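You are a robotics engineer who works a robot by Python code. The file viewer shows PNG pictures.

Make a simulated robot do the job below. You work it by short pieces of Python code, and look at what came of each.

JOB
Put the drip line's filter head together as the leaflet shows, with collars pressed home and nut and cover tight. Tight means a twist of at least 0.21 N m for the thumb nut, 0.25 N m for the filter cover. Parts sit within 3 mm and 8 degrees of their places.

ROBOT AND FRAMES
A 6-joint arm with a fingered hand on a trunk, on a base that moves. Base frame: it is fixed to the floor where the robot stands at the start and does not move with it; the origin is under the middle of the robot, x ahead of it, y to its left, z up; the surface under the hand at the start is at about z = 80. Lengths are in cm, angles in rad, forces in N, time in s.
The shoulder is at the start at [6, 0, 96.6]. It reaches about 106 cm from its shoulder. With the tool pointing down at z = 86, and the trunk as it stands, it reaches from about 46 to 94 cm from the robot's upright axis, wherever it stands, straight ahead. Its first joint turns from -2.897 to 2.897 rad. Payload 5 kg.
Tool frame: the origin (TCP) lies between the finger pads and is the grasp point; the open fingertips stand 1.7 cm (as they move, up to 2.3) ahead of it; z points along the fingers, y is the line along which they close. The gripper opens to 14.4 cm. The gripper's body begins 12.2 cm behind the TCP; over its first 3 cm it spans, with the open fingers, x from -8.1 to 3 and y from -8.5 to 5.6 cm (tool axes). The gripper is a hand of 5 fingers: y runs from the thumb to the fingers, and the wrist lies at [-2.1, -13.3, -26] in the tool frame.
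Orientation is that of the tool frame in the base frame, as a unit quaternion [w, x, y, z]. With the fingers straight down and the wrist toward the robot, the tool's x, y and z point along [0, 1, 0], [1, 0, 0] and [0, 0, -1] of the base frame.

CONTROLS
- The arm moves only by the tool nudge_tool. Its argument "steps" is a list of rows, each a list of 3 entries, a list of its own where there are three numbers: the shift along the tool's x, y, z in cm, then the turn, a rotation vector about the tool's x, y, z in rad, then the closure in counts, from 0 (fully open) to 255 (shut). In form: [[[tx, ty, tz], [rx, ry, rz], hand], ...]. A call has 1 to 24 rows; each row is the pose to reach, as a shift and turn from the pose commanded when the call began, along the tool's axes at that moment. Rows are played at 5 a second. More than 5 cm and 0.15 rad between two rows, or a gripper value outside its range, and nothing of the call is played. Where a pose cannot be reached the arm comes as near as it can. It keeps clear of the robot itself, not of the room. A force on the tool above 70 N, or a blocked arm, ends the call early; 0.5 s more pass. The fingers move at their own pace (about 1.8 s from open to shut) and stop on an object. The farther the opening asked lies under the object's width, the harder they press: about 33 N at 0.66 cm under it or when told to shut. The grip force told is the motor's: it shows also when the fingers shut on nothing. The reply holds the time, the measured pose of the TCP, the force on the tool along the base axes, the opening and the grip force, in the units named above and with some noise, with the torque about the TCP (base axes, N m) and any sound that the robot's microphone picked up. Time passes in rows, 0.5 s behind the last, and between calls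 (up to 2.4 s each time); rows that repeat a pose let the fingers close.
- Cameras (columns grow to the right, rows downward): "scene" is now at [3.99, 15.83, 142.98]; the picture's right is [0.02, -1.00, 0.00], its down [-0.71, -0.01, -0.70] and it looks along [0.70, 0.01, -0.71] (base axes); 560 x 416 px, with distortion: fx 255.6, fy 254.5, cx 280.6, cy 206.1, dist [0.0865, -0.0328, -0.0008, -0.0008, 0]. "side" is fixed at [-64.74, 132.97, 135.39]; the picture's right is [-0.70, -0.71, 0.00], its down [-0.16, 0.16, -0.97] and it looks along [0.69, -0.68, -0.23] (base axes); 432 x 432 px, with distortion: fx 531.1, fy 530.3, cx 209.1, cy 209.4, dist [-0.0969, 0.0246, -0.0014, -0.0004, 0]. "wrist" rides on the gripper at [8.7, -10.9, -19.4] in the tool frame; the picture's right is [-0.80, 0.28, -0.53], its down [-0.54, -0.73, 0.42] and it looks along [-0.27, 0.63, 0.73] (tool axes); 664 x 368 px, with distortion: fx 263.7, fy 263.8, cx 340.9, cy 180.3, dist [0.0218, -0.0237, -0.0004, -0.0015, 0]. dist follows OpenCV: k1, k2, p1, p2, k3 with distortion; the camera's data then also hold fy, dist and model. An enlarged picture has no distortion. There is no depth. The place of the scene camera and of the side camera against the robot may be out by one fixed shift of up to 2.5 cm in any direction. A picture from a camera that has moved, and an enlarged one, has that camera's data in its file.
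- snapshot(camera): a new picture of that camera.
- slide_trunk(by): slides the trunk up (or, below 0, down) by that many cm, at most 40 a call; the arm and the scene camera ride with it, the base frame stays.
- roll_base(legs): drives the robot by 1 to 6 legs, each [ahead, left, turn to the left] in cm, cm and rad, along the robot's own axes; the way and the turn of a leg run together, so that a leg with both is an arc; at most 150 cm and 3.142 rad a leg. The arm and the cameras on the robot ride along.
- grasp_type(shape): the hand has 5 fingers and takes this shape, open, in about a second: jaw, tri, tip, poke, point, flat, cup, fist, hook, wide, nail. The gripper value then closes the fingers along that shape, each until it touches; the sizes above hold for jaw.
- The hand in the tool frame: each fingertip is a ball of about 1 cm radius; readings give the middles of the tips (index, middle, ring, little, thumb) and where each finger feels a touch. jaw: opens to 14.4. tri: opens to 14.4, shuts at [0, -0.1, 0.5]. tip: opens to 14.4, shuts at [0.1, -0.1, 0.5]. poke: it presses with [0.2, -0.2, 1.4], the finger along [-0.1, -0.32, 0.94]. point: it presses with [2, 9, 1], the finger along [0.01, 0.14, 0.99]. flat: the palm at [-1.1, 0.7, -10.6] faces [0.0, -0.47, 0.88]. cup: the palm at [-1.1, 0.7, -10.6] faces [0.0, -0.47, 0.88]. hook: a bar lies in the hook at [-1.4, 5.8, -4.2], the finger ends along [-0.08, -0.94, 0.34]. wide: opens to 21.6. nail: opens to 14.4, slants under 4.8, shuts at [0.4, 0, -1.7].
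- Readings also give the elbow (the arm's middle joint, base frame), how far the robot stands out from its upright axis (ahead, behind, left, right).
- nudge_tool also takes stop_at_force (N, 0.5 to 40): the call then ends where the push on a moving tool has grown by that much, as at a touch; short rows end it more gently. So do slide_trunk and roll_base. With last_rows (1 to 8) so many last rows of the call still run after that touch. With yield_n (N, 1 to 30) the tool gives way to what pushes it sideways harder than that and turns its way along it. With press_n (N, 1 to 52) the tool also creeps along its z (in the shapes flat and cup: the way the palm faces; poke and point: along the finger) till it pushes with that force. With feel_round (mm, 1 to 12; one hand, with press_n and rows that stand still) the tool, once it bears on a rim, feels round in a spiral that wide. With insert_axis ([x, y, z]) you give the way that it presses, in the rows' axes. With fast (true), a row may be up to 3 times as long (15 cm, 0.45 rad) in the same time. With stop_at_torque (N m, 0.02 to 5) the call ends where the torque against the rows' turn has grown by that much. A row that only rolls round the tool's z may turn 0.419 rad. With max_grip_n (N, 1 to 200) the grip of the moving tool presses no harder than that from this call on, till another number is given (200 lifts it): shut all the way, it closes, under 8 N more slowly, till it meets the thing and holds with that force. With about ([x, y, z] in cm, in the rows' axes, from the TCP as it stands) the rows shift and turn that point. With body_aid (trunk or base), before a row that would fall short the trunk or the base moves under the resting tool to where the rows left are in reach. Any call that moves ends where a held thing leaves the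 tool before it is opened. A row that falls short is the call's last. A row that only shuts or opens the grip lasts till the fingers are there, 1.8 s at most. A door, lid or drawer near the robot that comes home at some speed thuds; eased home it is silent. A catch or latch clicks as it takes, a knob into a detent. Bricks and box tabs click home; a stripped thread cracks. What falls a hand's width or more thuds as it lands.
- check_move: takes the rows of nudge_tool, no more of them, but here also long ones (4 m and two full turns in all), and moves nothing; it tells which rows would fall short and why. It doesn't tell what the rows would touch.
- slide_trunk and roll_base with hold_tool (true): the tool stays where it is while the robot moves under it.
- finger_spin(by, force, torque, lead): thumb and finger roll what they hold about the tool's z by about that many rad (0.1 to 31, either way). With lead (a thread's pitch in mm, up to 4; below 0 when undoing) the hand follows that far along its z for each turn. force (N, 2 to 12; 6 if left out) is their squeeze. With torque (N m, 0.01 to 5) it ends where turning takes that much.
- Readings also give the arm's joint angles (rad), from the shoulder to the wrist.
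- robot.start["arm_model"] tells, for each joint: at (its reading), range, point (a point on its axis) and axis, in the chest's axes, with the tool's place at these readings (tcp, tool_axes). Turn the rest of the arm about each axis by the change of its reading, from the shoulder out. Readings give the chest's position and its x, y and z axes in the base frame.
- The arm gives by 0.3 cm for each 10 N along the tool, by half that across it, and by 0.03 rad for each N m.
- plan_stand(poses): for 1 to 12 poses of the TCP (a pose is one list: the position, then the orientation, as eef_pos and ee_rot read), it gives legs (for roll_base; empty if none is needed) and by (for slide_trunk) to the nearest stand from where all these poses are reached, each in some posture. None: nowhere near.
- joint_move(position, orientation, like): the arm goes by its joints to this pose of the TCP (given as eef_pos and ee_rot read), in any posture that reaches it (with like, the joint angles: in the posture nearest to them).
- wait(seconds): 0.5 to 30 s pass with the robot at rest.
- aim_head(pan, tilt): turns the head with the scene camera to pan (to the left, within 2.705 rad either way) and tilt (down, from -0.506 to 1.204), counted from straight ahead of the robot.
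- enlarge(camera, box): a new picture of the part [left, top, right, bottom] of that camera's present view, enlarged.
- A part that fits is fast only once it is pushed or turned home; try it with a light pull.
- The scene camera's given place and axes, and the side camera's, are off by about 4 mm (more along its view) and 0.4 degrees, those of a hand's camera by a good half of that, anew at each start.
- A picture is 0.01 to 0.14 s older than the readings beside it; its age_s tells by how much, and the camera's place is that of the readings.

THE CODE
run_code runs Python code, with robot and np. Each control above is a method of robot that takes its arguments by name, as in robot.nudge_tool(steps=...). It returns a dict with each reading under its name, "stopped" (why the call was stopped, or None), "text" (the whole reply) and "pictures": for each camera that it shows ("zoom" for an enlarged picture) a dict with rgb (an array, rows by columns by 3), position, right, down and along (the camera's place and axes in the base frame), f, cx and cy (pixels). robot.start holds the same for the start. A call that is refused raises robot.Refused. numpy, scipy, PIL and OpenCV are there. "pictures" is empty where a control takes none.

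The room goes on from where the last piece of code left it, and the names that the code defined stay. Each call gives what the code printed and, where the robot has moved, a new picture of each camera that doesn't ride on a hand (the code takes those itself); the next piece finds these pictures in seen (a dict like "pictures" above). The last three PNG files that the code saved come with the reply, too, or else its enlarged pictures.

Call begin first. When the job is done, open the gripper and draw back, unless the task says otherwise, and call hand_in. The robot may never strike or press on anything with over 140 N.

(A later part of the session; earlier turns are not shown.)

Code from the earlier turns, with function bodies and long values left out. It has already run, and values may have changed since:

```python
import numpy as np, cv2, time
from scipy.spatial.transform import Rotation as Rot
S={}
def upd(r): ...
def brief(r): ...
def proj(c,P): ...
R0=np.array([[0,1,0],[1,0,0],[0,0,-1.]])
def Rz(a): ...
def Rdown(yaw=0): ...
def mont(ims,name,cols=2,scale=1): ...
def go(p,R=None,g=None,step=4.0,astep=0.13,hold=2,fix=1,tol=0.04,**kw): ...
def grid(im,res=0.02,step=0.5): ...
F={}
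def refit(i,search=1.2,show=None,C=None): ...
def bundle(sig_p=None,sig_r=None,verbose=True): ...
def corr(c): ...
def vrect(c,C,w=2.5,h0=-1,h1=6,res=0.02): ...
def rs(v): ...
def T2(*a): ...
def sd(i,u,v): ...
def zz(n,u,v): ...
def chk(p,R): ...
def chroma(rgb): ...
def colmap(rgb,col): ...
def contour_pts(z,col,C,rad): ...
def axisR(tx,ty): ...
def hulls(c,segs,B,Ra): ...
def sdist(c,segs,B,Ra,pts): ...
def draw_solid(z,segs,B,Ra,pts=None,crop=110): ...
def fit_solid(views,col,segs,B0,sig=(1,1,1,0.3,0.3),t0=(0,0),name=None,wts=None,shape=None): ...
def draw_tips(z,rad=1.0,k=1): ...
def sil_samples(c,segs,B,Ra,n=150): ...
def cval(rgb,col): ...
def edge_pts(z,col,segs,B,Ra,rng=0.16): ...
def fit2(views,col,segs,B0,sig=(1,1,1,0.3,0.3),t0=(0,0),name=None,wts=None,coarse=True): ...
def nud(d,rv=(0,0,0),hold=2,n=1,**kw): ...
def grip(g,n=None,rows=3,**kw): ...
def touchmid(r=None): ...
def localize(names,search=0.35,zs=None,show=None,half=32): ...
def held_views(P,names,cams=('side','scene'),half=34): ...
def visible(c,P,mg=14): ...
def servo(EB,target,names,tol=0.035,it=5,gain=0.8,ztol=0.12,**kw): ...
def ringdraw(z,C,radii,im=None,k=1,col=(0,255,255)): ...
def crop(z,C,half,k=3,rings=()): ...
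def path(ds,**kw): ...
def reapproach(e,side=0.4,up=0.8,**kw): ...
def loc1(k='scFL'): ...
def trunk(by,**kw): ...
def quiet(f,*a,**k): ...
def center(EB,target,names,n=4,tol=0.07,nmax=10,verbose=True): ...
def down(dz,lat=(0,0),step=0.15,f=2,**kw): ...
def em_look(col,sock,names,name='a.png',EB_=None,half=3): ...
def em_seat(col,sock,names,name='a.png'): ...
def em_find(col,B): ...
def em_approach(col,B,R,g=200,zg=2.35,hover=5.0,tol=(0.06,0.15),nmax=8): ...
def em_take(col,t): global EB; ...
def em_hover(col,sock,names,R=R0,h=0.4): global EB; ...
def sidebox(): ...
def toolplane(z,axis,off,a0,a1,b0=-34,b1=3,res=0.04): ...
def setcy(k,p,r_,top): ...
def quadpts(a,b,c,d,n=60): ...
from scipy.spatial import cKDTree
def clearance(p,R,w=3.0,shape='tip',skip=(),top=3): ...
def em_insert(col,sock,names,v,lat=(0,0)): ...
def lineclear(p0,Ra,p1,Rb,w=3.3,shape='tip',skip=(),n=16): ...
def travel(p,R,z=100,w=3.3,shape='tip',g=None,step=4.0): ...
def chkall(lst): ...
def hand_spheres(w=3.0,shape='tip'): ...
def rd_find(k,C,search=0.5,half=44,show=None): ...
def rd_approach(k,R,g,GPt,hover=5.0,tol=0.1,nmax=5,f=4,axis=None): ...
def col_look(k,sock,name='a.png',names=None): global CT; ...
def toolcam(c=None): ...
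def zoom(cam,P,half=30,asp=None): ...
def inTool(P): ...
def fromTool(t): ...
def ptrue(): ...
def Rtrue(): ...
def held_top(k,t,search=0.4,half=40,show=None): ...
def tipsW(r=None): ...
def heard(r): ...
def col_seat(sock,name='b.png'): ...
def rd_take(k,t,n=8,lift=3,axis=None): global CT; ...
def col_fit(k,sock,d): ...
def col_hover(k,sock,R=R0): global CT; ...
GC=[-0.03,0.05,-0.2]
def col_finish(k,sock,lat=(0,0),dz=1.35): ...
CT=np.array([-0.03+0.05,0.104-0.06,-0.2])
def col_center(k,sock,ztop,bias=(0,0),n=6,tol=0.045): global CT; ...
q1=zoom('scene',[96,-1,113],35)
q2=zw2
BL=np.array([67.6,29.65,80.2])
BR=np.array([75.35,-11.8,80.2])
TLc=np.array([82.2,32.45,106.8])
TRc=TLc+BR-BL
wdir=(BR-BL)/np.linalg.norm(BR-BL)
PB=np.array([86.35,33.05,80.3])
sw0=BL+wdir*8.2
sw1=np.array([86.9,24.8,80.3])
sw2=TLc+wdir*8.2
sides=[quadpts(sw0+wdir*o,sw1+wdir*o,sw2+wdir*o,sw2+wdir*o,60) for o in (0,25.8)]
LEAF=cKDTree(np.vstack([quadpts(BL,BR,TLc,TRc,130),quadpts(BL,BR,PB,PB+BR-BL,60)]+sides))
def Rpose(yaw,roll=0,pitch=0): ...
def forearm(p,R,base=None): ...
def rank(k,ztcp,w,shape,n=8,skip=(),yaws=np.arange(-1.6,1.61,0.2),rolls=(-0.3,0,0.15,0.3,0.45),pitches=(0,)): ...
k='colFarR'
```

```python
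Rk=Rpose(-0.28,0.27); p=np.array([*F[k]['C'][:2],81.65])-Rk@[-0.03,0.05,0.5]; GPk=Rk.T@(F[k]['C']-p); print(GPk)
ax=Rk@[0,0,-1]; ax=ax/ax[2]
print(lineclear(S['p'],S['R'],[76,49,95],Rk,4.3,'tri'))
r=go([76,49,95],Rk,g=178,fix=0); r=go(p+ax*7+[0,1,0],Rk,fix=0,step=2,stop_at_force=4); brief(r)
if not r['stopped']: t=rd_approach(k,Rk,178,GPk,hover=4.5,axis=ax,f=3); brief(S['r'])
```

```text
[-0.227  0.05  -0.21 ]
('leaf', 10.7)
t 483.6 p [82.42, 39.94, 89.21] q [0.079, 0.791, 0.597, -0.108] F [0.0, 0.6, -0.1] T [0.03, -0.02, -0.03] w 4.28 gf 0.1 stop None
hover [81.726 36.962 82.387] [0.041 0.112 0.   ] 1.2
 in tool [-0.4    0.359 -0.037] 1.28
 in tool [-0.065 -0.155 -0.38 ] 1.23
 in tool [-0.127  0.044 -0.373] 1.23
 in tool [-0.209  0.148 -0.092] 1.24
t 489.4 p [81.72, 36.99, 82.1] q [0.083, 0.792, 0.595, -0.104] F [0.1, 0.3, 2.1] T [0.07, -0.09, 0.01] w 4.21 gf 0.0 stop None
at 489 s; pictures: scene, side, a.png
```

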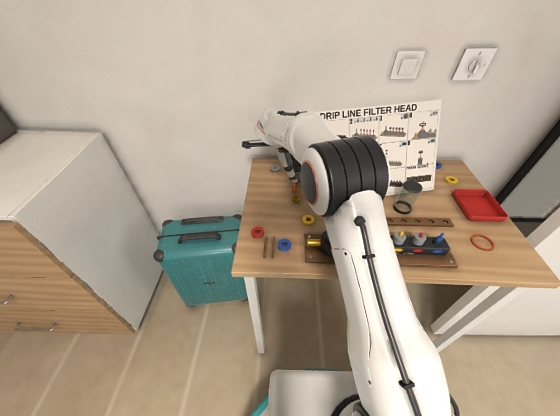

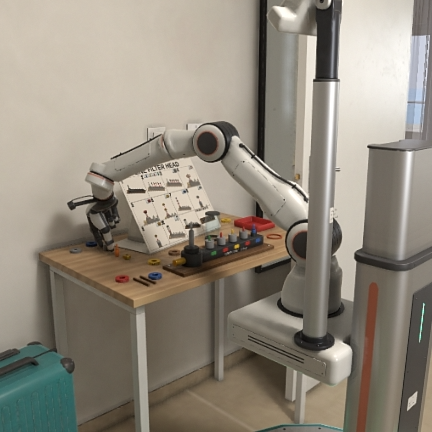

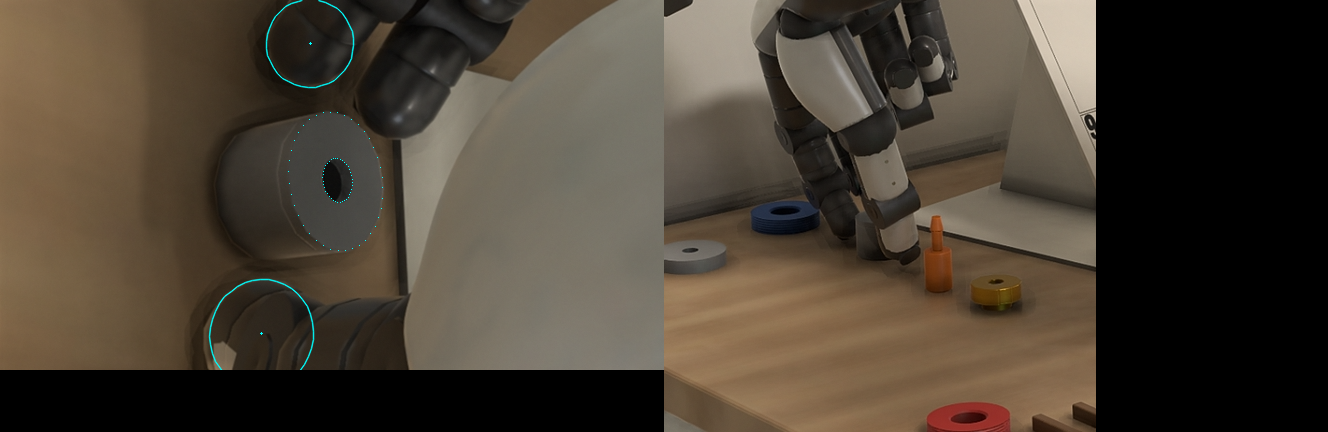

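```python
r=upd(robot.wait(seconds=0.8)); print(r.get('mean force'),r.get('touch'))
rd_take(k,t,axis=ax,lift=4)
print(S['p'],S['r'].get('mean force'))
```

```text
[0.27, 0.19, 1.81] [[1.79, 3.21, 1.69], None, None, None, None]
grip 1.8 8.0 [[1.23, 1.41, 1.22], [-0.77, 1.07, 0.47], None, None, [-0.11, -1.48, 0.5]]
held [-0.165 -0.072 -0.106] [-0.131 -0.101 -0.115] 1.42 [[0.84, 1.08, 0.73], [-0.8, 1.14, 0.48], None, None, [-0.06, -1.48, 0.47]]
[81.86 38.07 86.09] [0.06, 0.16, 0.0]
at 494 s; pictures: scene, side, c.png
```

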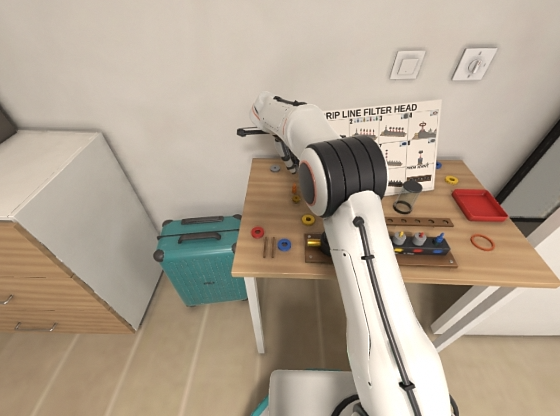

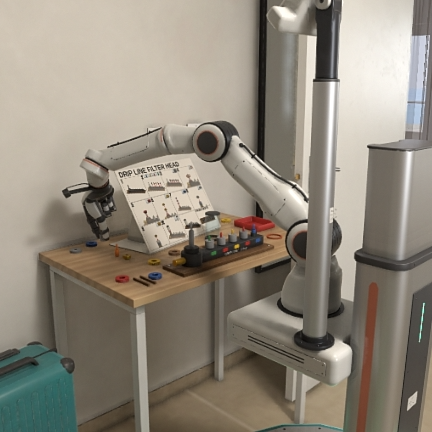

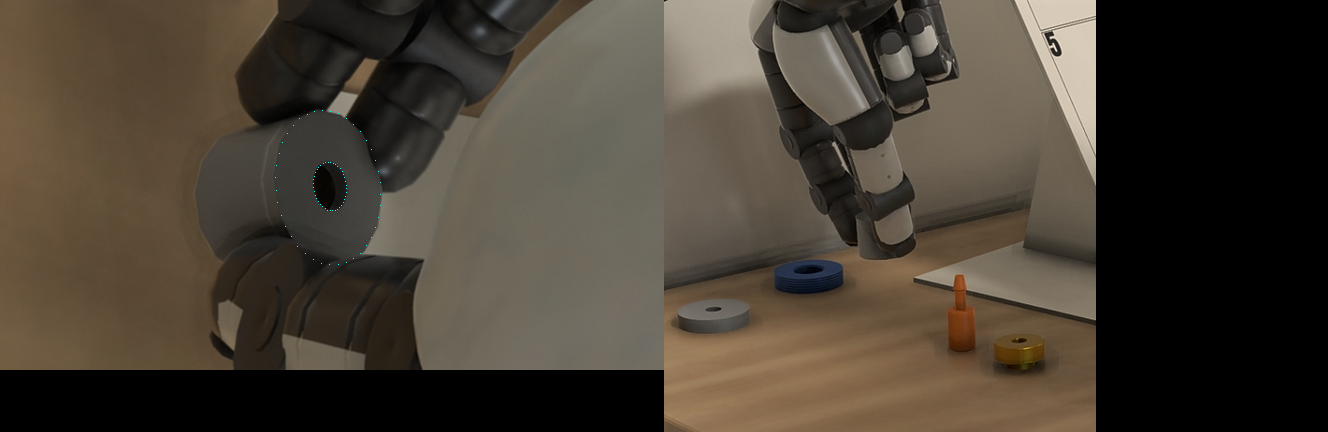

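```python
r=go([80,46,90],fix=0,step=2.5,hold=0); r=go([66,47,88],fix=0,step=3,hold=0); r=go([66,47,82.9],fix=0,step=2)
r=down(1.1,f=1.5,step=0.1); print(S['p'],r.get('touch'))
t,sc_,z,P=held_top(k,CT); print(P)
r=grip(178,rows=3); r=nud([0,0.6,4],n=4)
F[k]['C']=np.array([P[0],P[1],82.38])
r=go([66,47,89],R0,fix=0)
t=rd_approach(k,R0,178,GC)
if t is not None:
    rd_take(k,t); LOCF=['c4','c3','c2','c1','yel1']; d=col_hover(k,'s5')
```

```text
STOPPED stopped in row 11: the force on the tool changed by as much as was asked; the commanded pose now lies on the row's line, as far along as the tool got
[66.01 46.99 82.24] [[1.07, 1.07, 0.8], [-0.68, 1.04, 0.41], None, None, [-0.12, -1.49, 0.47]]
[65.906 46.936 82.346]
hover [65.626 46.902 82.38 ] [-0.28  -0.033  0.   ] 1.23
 in tool [-0.049  0.053 -0.286] 1.06
grip 1.95 7.9 [[1.0, 1.16, 0.5], [-0.93, 1.29, 0.53], None, None, [-0.06, -1.3, 0.4]]
held [-0.09   0.186 -0.287] [-0.084  0.184 -0.287] 1.24 [[1.01, 1.22, 0.66], [-0.96, 1.23, 0.56], None, None, [0.04, -1.28, 0.46]]
CT [-0.084  0.184 -0.287] -> [-0.079  0.165 -0.287] 1.470619443569742
e [0.237 0.05  0.032]
 err [-0.021  0.008 -0.084] mean-err [-0.021  0.008 -0.084]
 err [-0.043 -0.028  0.033] mean-err [-0.021 -0.014  0.016]
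 err [-0.007 -0.047 -0.009] mean-err [-0.002 -0.016 -0.003]
top [48.228  0.005 89.76 ] rel [0.004 0.048 3.81 ] in tool [-0.077  0.161 -0.287] 1.6 F [0.2, -1.3, 0.1]
at 522 s; pictures: scene, side, c.png, a.png
```

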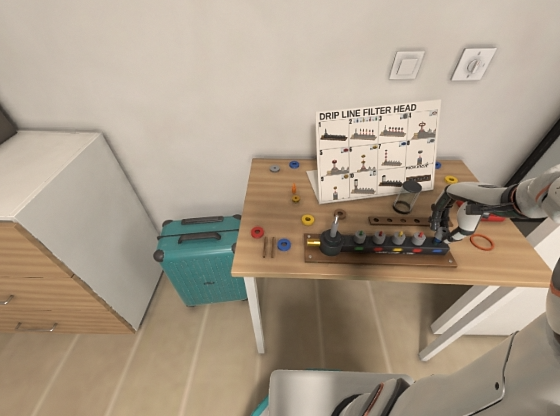

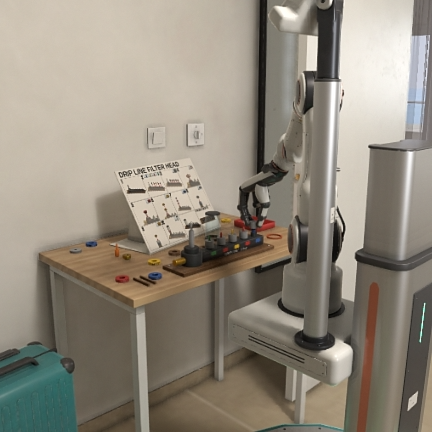

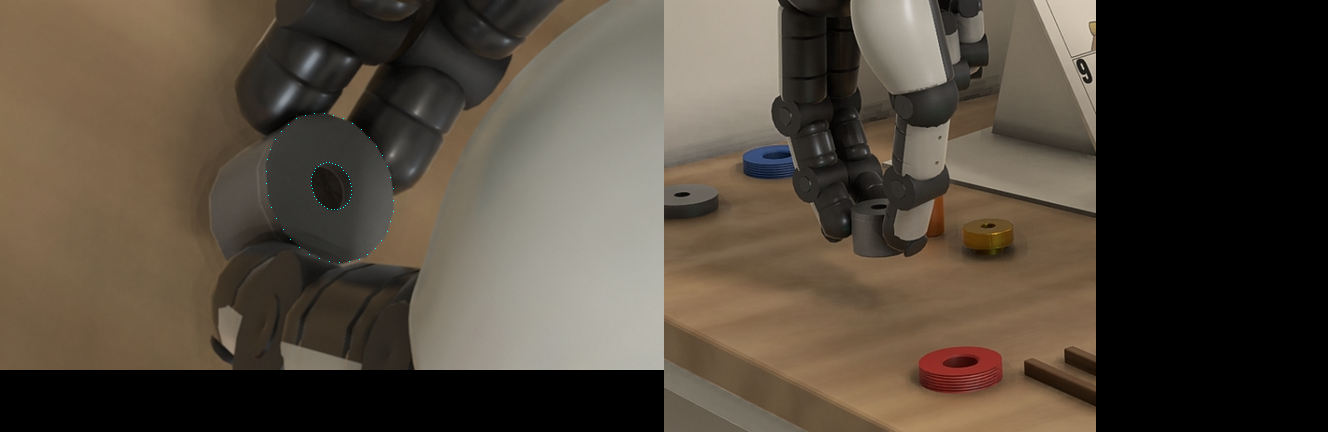

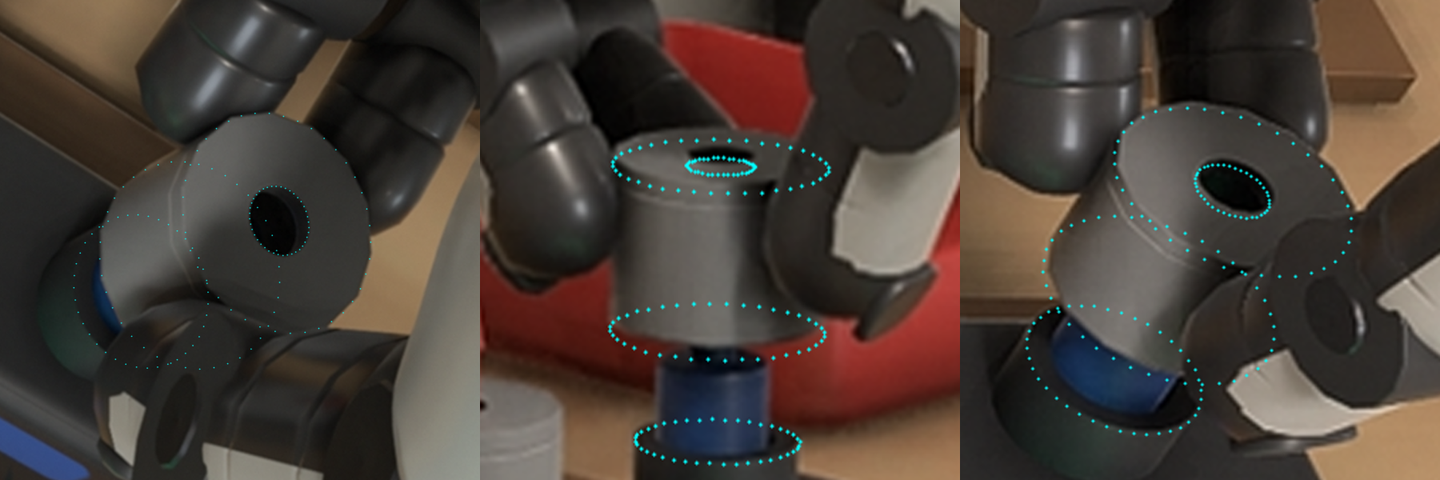

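```python
CT=CT+np.array([0.035,-0.04,-0.08])
col_fit(k,'s5',np.array([0.04,-0.06,0]))
```

```text
top [48.266  0.018 88.534] rel [0.042 0.061 2.584] in tool [-0.046  0.119 -0.367] 1.47 F [0.15, 0.21, -0.36]
STOPPED stopped in row 16: the force on the tool changed by as much as was asked; the commanded pose now lies on the row's line, as far along as the tool got
[48.22, -0.04, 86.98] [-0.42, -0.63, 2.7] ['heard: snap']
top [48.265 -0.065 87.326] rel [ 0.041 -0.022  1.375] in tool [-0.064  0.115 -0.367] 1.24 F [-0.42, -0.63, 2.7]
press [48.21, 0.03, 86.92] [-3.28, 1.34, 10.76] []
[48.22, 0.03, 86.97] [-2.3, -1.06, 3.8] []
[48.22, 0.02, 86.97] [-2.05, 0.0, 3.64] []
[48.21, 0.01, 86.98] [-1.96, 0.98, 1.62] []
[48.21, 0.01, 87.0] [-1.34, 1.09, -0.97] []
[48.21, 0.01, 87.02] [-1.93, 0.91, -3.69] []
wrist [0.015 0.006 0.   ] 1.4
side [ 0.191 -0.217  0.   ] 0.91
scene [ 0.093 -0.022  0.   ] 1.08
sounds ['heard: snap']
at 540 s; pictures: scene, side, a.png, b.png
```

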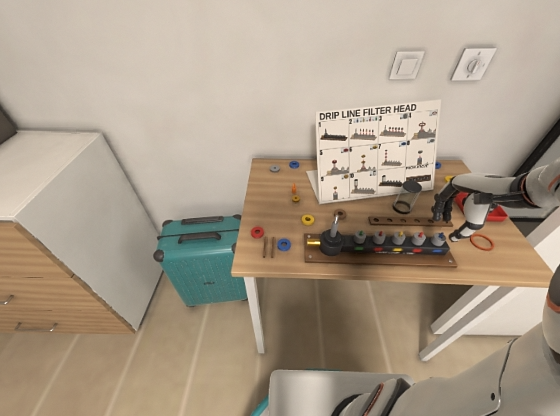

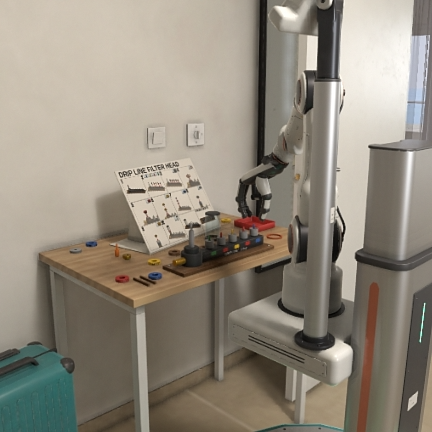

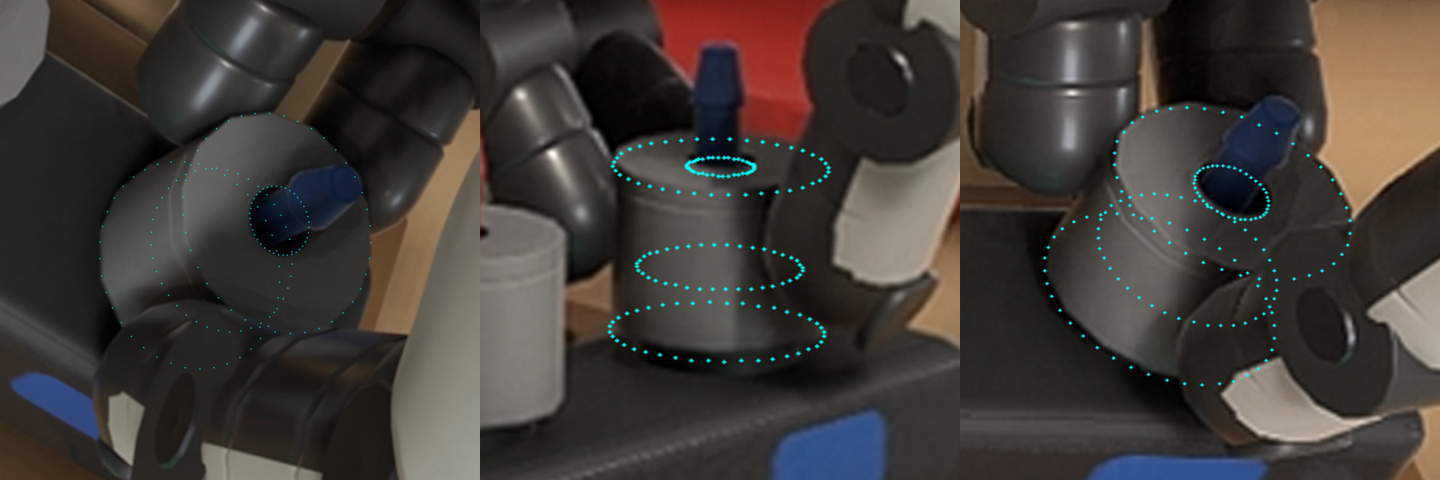

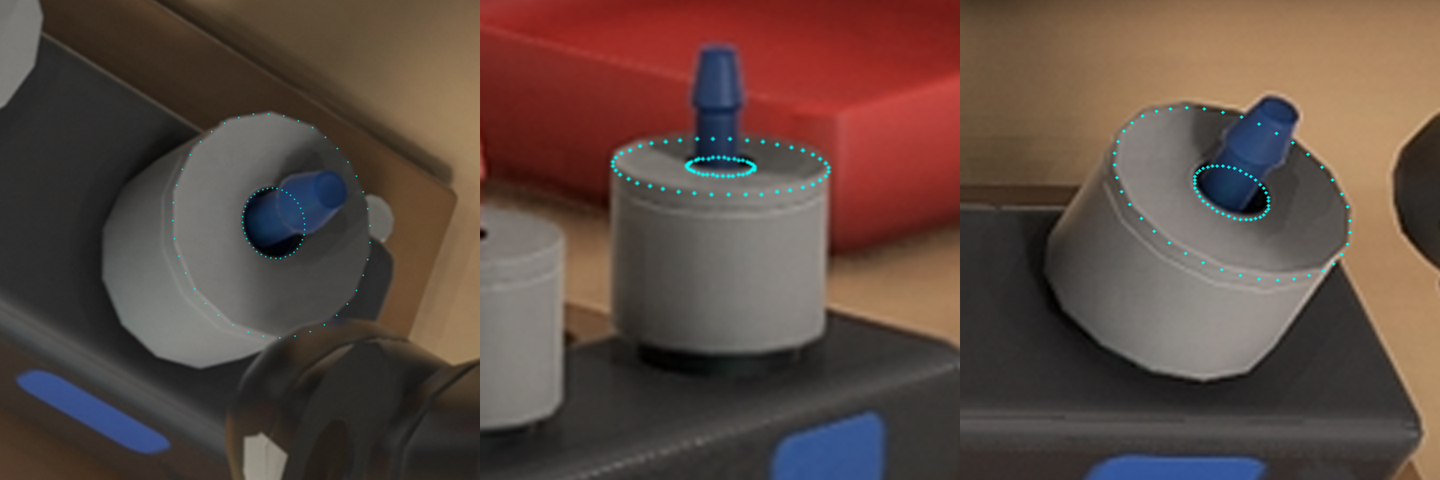

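```python
F['c5']=dict(C=np.array([*F['s5']['C'][:2],87.39]),radii=[0.45,1.43])
for i in range(1,6): setcy('s%d'%i,F['s%d'%i]['C'],1.45,87.45)
r=travel([56,40],Rdown(0.68),z=100.5,shape='tri',w=4.5)
def prof(name=None):
    z=zoom('side',S['p']+[0,0,0.5],36); z['tp']=S['p'].copy(); z['tR']=S['R'].copy()
    a=np.arange(-7,7,0.02); b=np.arange(-3.5,2.5,0.02); A,B=np.meshgrid(a,b); T=np.stack([0*A,A,B],-1)
    uv=proj(corr(z),T.reshape(-1,3)@z['tR'].T+z['tp']).reshape(*A.shape,2).astype(np.float32)
    im=cv2.remap(z['rgb'],uv[...,0],uv[...,1],cv2.INTER_CUBIC); im=np.clip(255*(im/255.)**0.7,0,255).astype(np.uint8)
    for bb in np.arange(-3,2.5,0.5):
        for aa in np.arange(-6.5,7,0.5):
            y=int((bb+3.5)/0.02); x_=int((aa+7)/0.02); im[y-1:y+1,x_-1:x_+1]=(255,0,255) if aa==0 or bb==0 else (0,255,255)
    if name: cv2.putText(im,name,(4,16),0,0.55,(255,0,0),1)
    return im
ims=[]
r=grip(152); ims.append(prof('tri 152')); print(r['gripper_width'],r['fingertips'])
r=upd(robot.grasp_type(shape='nail'))
for g in (140,146,152,158,164):
    if g>140: grip(g-12,rows=1)
    r=grip(g); ims.append(prof('nail %d'%g)); print(g,r['gripper_width'],r['fingertips'][0],r['fingertips'][4])
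mont(ims,'a.png',2)
OR=np.array([52.13,-16.26,80.1])
mont([vrect(zoom('side',OR,36),OR,3.5,-1.5,2,0.01)],'b.png',1)
```

```text
5.46 [[1.25, 3.93, 0.58], [-1.22, 3.9, 0.51], [-3.57, -0.99, -7.9], [-5.19, -1.22, -8.77], [0.02, -4.05, 0.39]]
140 6.77 [0.23, 2.59, -0.3] [0.21, -2.76, 0.15]
146 6.16 [0.07, 3.24, -0.37] [0.13, -3.21, -0.6]
152 5.83 [-0.01, 3.89, -0.69] [0.06, -3.96, -0.82]
158 5.42 [0.04, 3.71, -0.98] [0.06, -3.81, -1.17]
164 5.13 [0.13, 3.32, -1.37] [0.16, -3.37, -1.51]
at 556 s; pictures: scene, side, a.png, b.png
```

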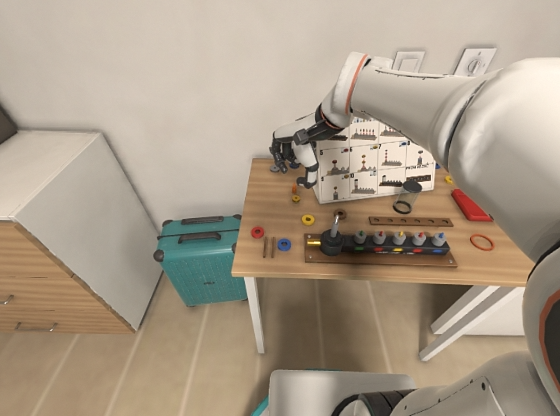

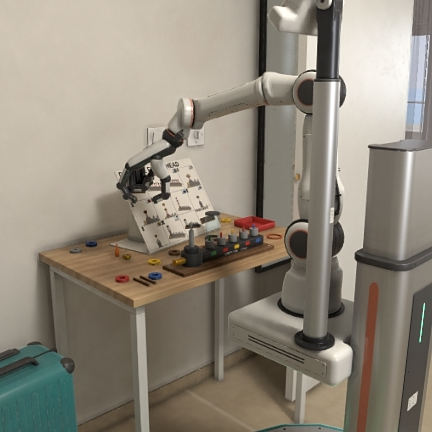

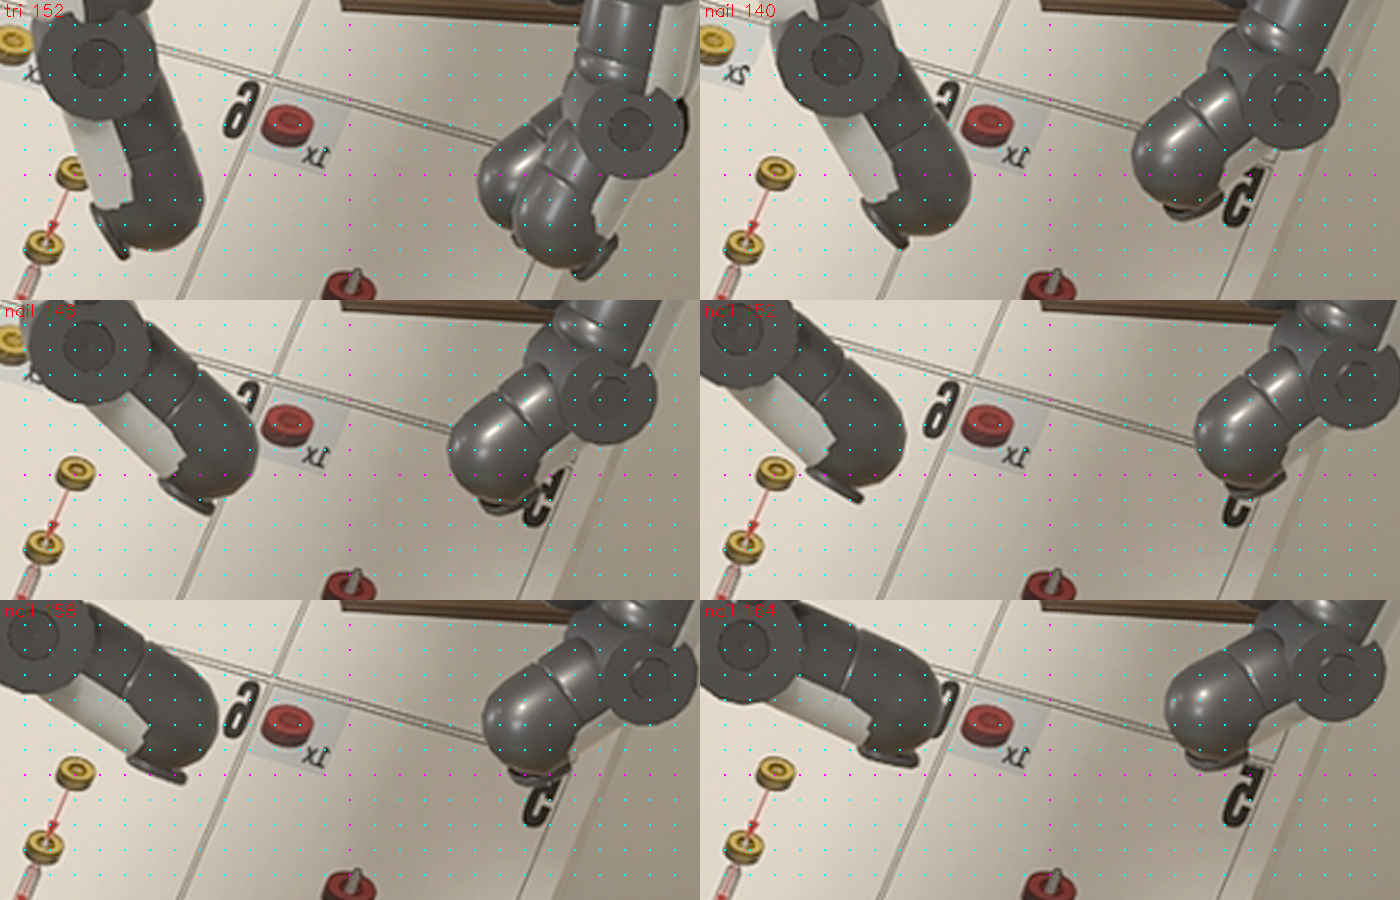

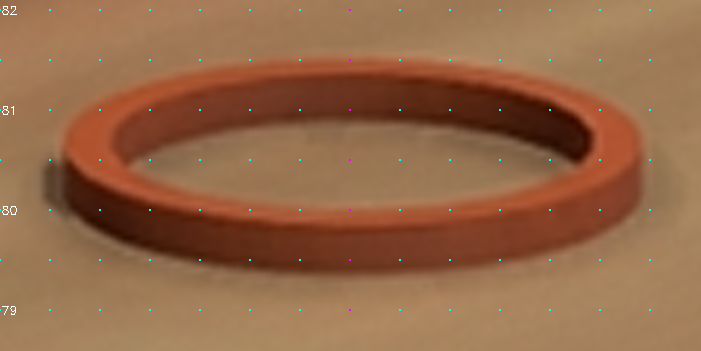

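```python
F['oring']=dict(C=np.array([52.13,-16.26,80.6]),radii=[2.42,2.9])
r=upd(robot.grasp_type(shape='tri')); r=grip(130,rows=5); print(r['gripper_width'])
p=[52.13,-16.26,81.9]
for yaw in (-0.6,-0.3,0): print(yaw,clearance(p,Rdown(yaw),7.2,'tri'),chk(p,Rdown(yaw)).split('\n')[0])
Ro=Rdown(-0.3)
r=travel(p,Ro,z=100.5,shape='tri',w=7)
t=rd_approach('oring',Ro,130,[-0.03,0.05,1.55]); brief(S['r']); print(S['r'].get('touch'))
```

```text
6.99
-0.6 [('tray', 2.2), ('board', 6.5), ('mani', 7.8)] every row is in reach
-0.3 [('tray', 1.8), ('board', 8.0), ('mani', 9.4)] every row is in reach
0 [('tray', 1.8), ('board', 9.3), ('mani', 11.1)] every row is in reach
hover [ 51.983 -16.191  80.6  ] [-0.147  0.069  0.   ] 1.38
 in tool [-0.105 -0.129  1.387] 1.33
 in tool [0.03  0.028 1.399] 1.31
 in tool [0.003 0.122 1.565] 1.27
t 570.4 p [51.97, -16.18, 82.13] q [0.0, 0.804, 0.594, 0.0] F [-0.5, 0.5, -1.0] T [-0.03, -0.01, -0.01] w 7.0 gf 0.0 stop None
None
at 570 s; pictures: scene, side, a.png
```

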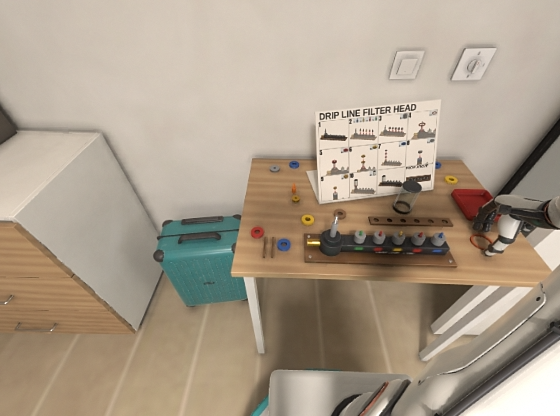

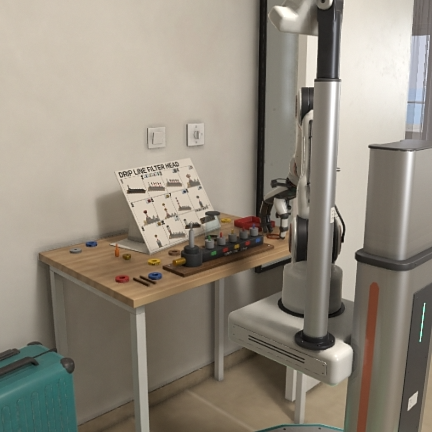

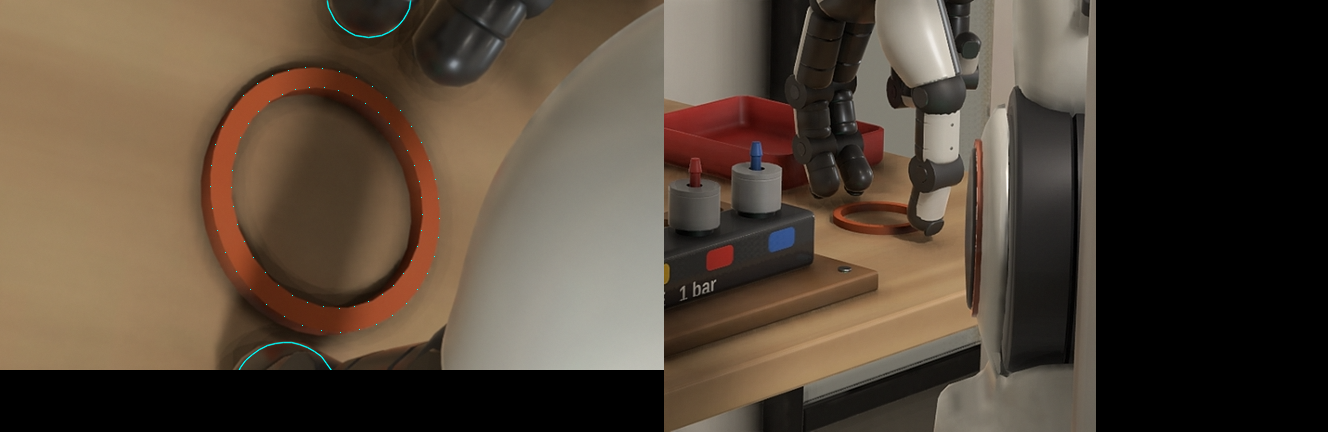

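```python
r=down(0.6,f=2,step=0.1); print(S['p'],r.get('touch'))
r=path([[0,0,0]]*4,press_n=3); print(S['p'],r.get('mean force'),r.get('touch'))
r=grip(255,5,rows=5,press_n=3); print(S['p'],r['gripper_width'],r['grasp_force'],r.get('mean force'),r.get('touch'),r['fingertips'],r['stopped'])
mont([draw_tips(zoom('wrist',OR,55)),zoom('side',OR,36),zoom('scene',OR,35)],'a.png',3)
```

```text
STOPPED stopped in row 7: the force on the tool changed by as much as was asked; the commanded pose now lies on the row's line, as far along as the tool got
[ 51.94 -16.29  81.71] [None, None, None, None, [0.54, -5.2, 1.7]]
[ 51.92 -16.28  81.7 ] [-0.08, -0.32, 2.63] [[1.74, 4.7, 1.66], [-1.78, 4.47, 1.67], None, None, [0.44, -5.21, 1.68]]
[ 51.98 -16.29  81.76] 4.19 4.8 [-0.62, 0.32, 3.38] [[1.09, 2.29, 1.35], [-1.13, 2.43, 1.26], None, None, [0.02, -3.33, 1.31]] [[1.32, 2.82, 0.6], [-1.19, 3.01, 0.62], [-3.63, -1.02, -7.84], [-5.23, -1.16, -8.7], [-0.04, -3.68, 0.51]] None
at 575 s; pictures: scene, side, a.png
```

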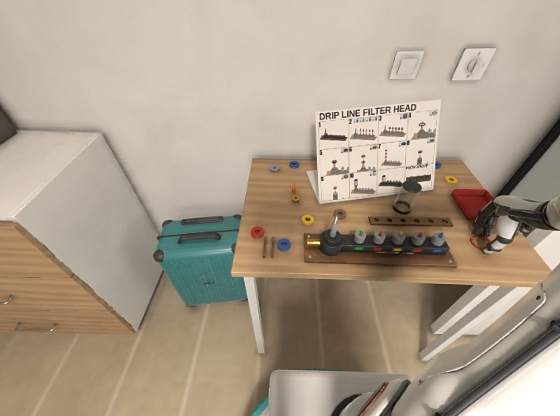

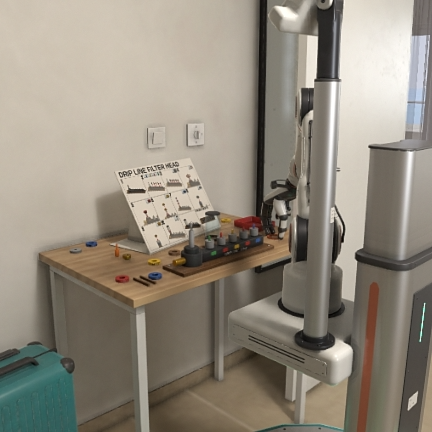

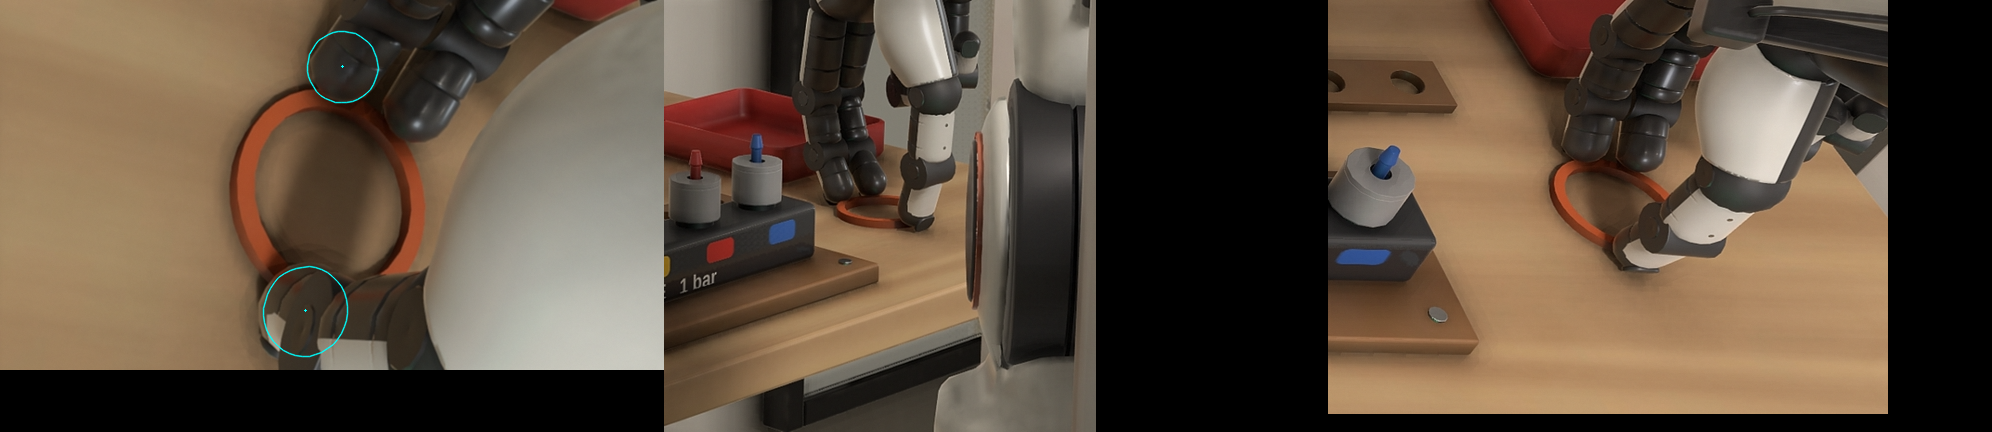

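```python
r=path([[0,0,0.1*i] for i in range(1,10)]+[[0,0,0.9]]*2); print(S['p'],r['gripper_width'],r['grasp_force'],r.get('mean force'),r.get('touch'),r['stopped'],heard(r))
mont([draw_tips(zoom('wrist',OR,55)),zoom('side',OR,36),zoom('scene',OR,35)],'a.png',3)
```

```text
[ 51.97 -16.28  82.51] 3.85 2.3 [-0.1, 0.07, -0.15] [None, [-0.73, 2.33, 1.51], None, None, [-0.02, -3.32, 1.67]] None []
at 577 s; pictures: scene, side, a.png
```

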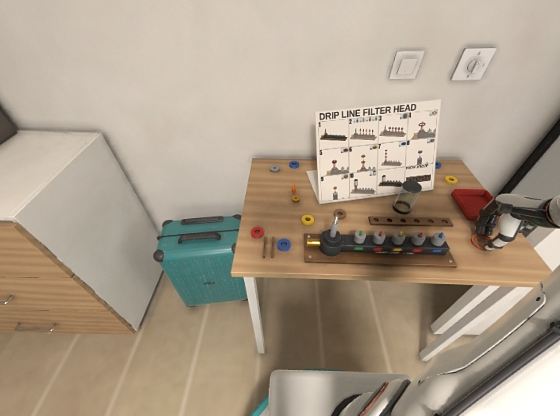

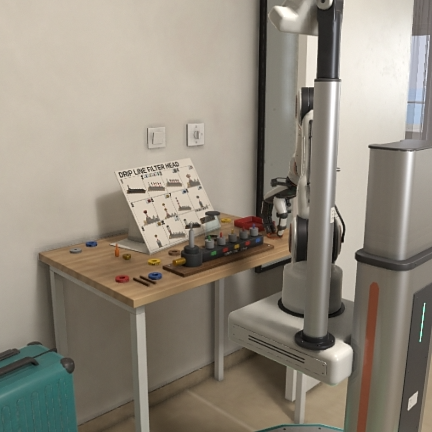

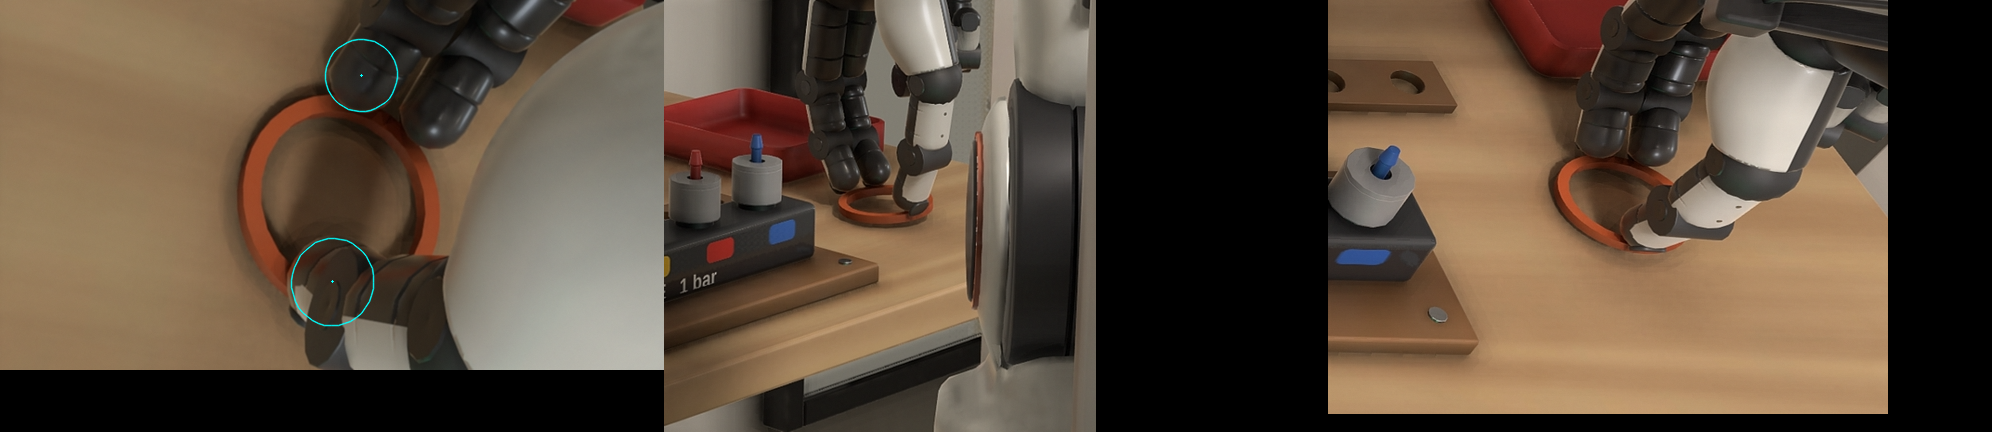

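```python
r=down(0.6,f=1.2,step=0.08); print(S['p'],r.get('touch'))
r=grip(130,rows=4); r=nud([0,0,3],n=3)
P,sc_,z=rd_find('oring',F['oring']['C'],1.2,half=55); print(P,sc_)
mont([dict(rgb=ringdraw(z,P,[2.42,2.9])),zoom('side',OR,36)],'a.png',2)
```

```text
[ 51.97 -16.25  82.  ] [None, [-0.59, 2.3, 1.57], None, None, [-0.02, -3.31, 1.65]]
[ 51.524 -15.903  80.6  ] 1.1835889070577825
at 582 s; pictures: scene, side, a.png
```

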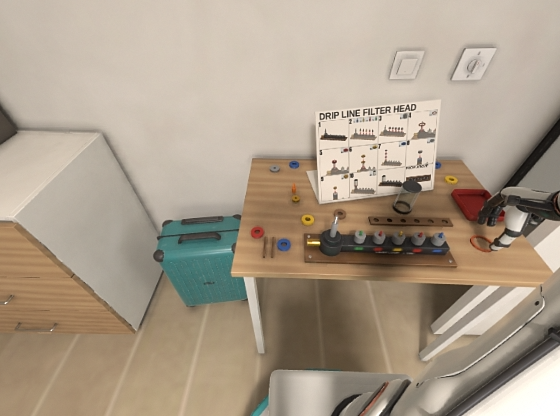

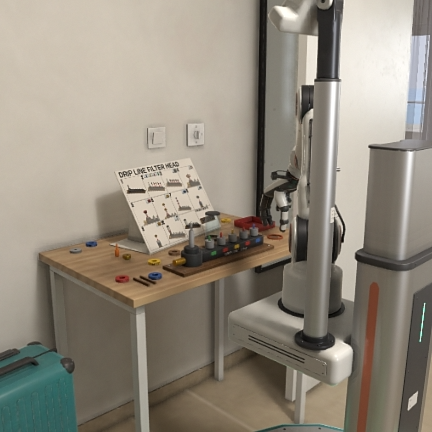

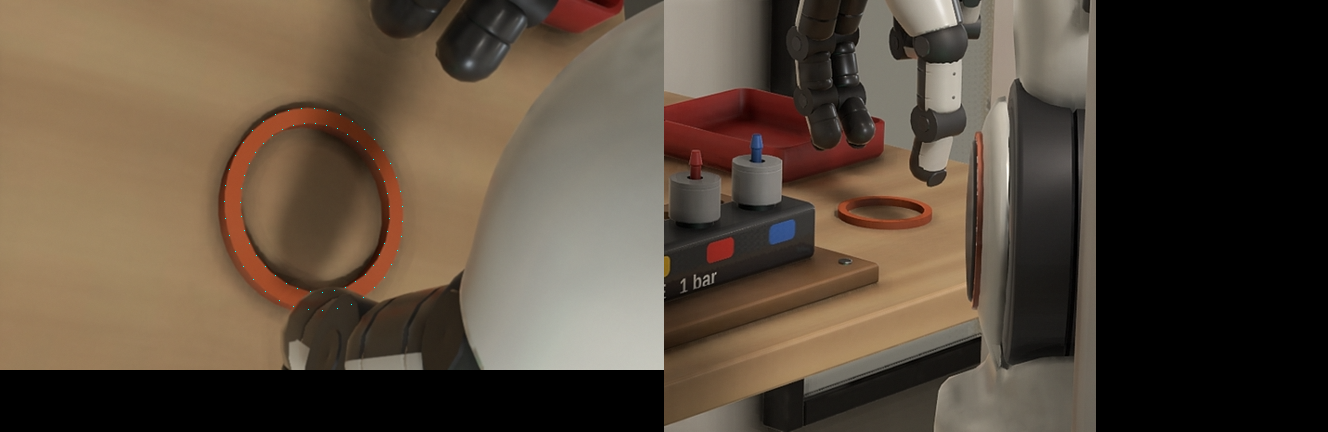

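```python
F['oring']['C']=P.copy(); OR=np.array([P[0],P[1],80.1])
r=nud([0,0,3],n=2)
r=upd(robot.grasp_type(shape='nail')); r=grip(160,rows=10); r=grip(160,rows=5); print(r['gripper_width'],r['fingertips'])
t=rd_approach('oring',Ro,160,[0.2,-0.05,-0.1],hover=4); brief(S['r']); print(S['r'].get('touch'),S['r']['fingertips'])
```

```text
5.29 [[0.01, 3.69, -1.04], [-1.33, -0.54, -6.6], [-3.57, -0.98, -7.86], [-5.16, -1.11, -8.75], [0.15, -3.79, -1.16]]
hover [ 51.482 -16.087  80.6  ] [-0.042 -0.183  0.   ] 1.15
 in tool [ 0.234  0.097 -0.05 ] 1.18
 in tool [ 0.107 -0.008 -0.058] 1.15
t 592.8 p [51.64, -16.16, 80.61] q [0.0, 0.804, 0.594, 0.0] F [0.2, 0.5, -0.3] T [0.02, 0.01, -0.02] w 5.29 gf 0.0 stop None
None [[0.01, 3.69, -1.04], [-1.33, -0.54, -6.6], [-3.57, -0.98, -7.86], [-5.16, -1.11, -8.75], [0.15, -3.79, -1.16]]
at 593 s; pictures: scene, side, a.png
```

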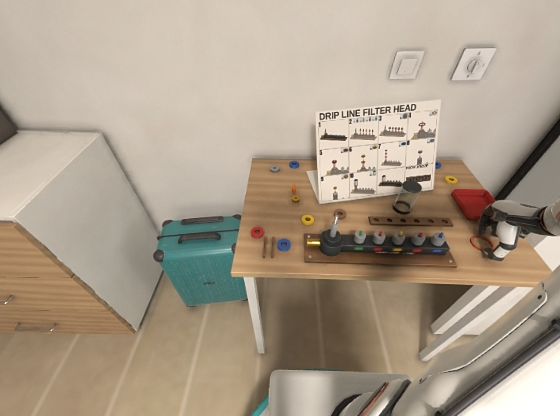

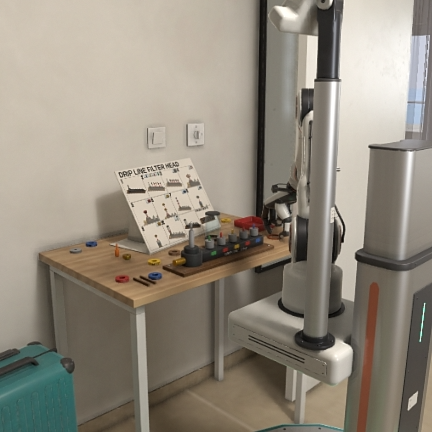

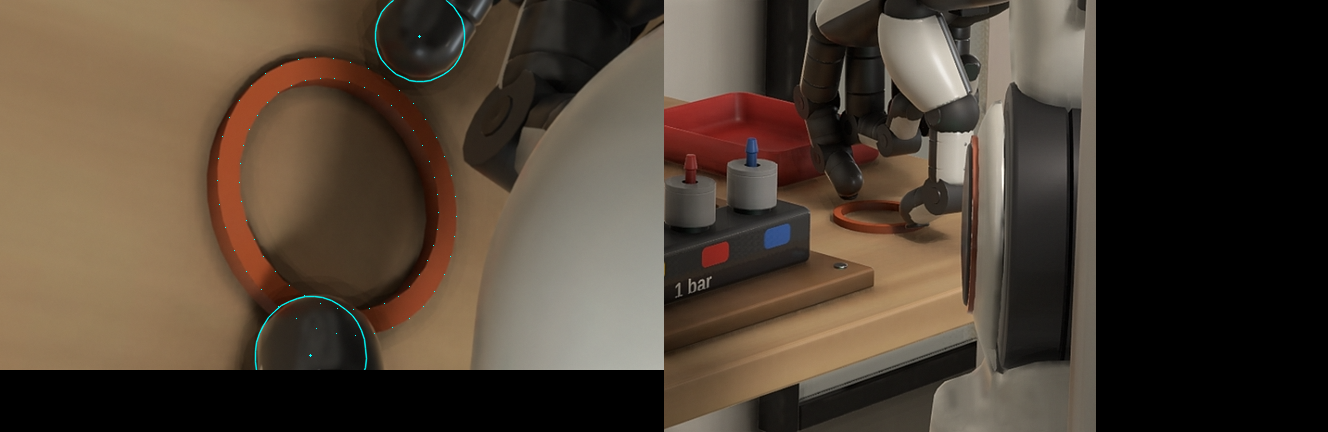

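```python
def st(r): print(S['g'],S['p'],r['gripper_width'],r['grasp_force'],r.get('mean force'),r.get('touch'),r['fingertips'][0],r['fingertips'][4])
r=down(0.8,f=1.5,step=0.1); st(r)
r=path([[0,0,0]]*4,press_n=2); st(r)
for g in (167,):
    r=grip(g,5,rows=3); r=path([[0,0,0]]*6,press_n=2.5); st(r)
P,sc_,z=rd_find('oring',F['oring']['C'],0.6,half=50); print(inTool(P))
mont([draw_tips(z),zoom('side',OR,36),zoom('scene',OR,35)],'a.png',3)
```

```text
STOPPED stopped in row 8: the force on the tool changed by as much as was asked; the commanded pose now lies on the row's line, as far along as the tool got
160 [ 51.39 -16.15  80.11] 5.37 0.1 None [[0.52, 3.31, -0.02], None, None, None, None] [0.01, 3.69, -1.04] [0.15, -3.79, -1.16]
160 [ 51.44 -16.2   80.1 ] 5.35 0.0 [-0.3, 0.14, 1.9] [[0.56, 3.36, 0.05], None, None, None, None] [0.01, 3.69, -1.04] [0.15, -3.79, -1.16]
167 [ 51.3  -16.16  80.01] 5.09 5.4 [0.15, -0.46, 1.99] [[0.27, 2.92, -0.4], None, None, None, [0.23, -2.8, -0.36]] [0.25, 3.47, -1.34] [0.08, -3.51, -1.44]
[ 0.226 -0.012 -0.648]
at 598 s; pictures: scene, side, a.png
```

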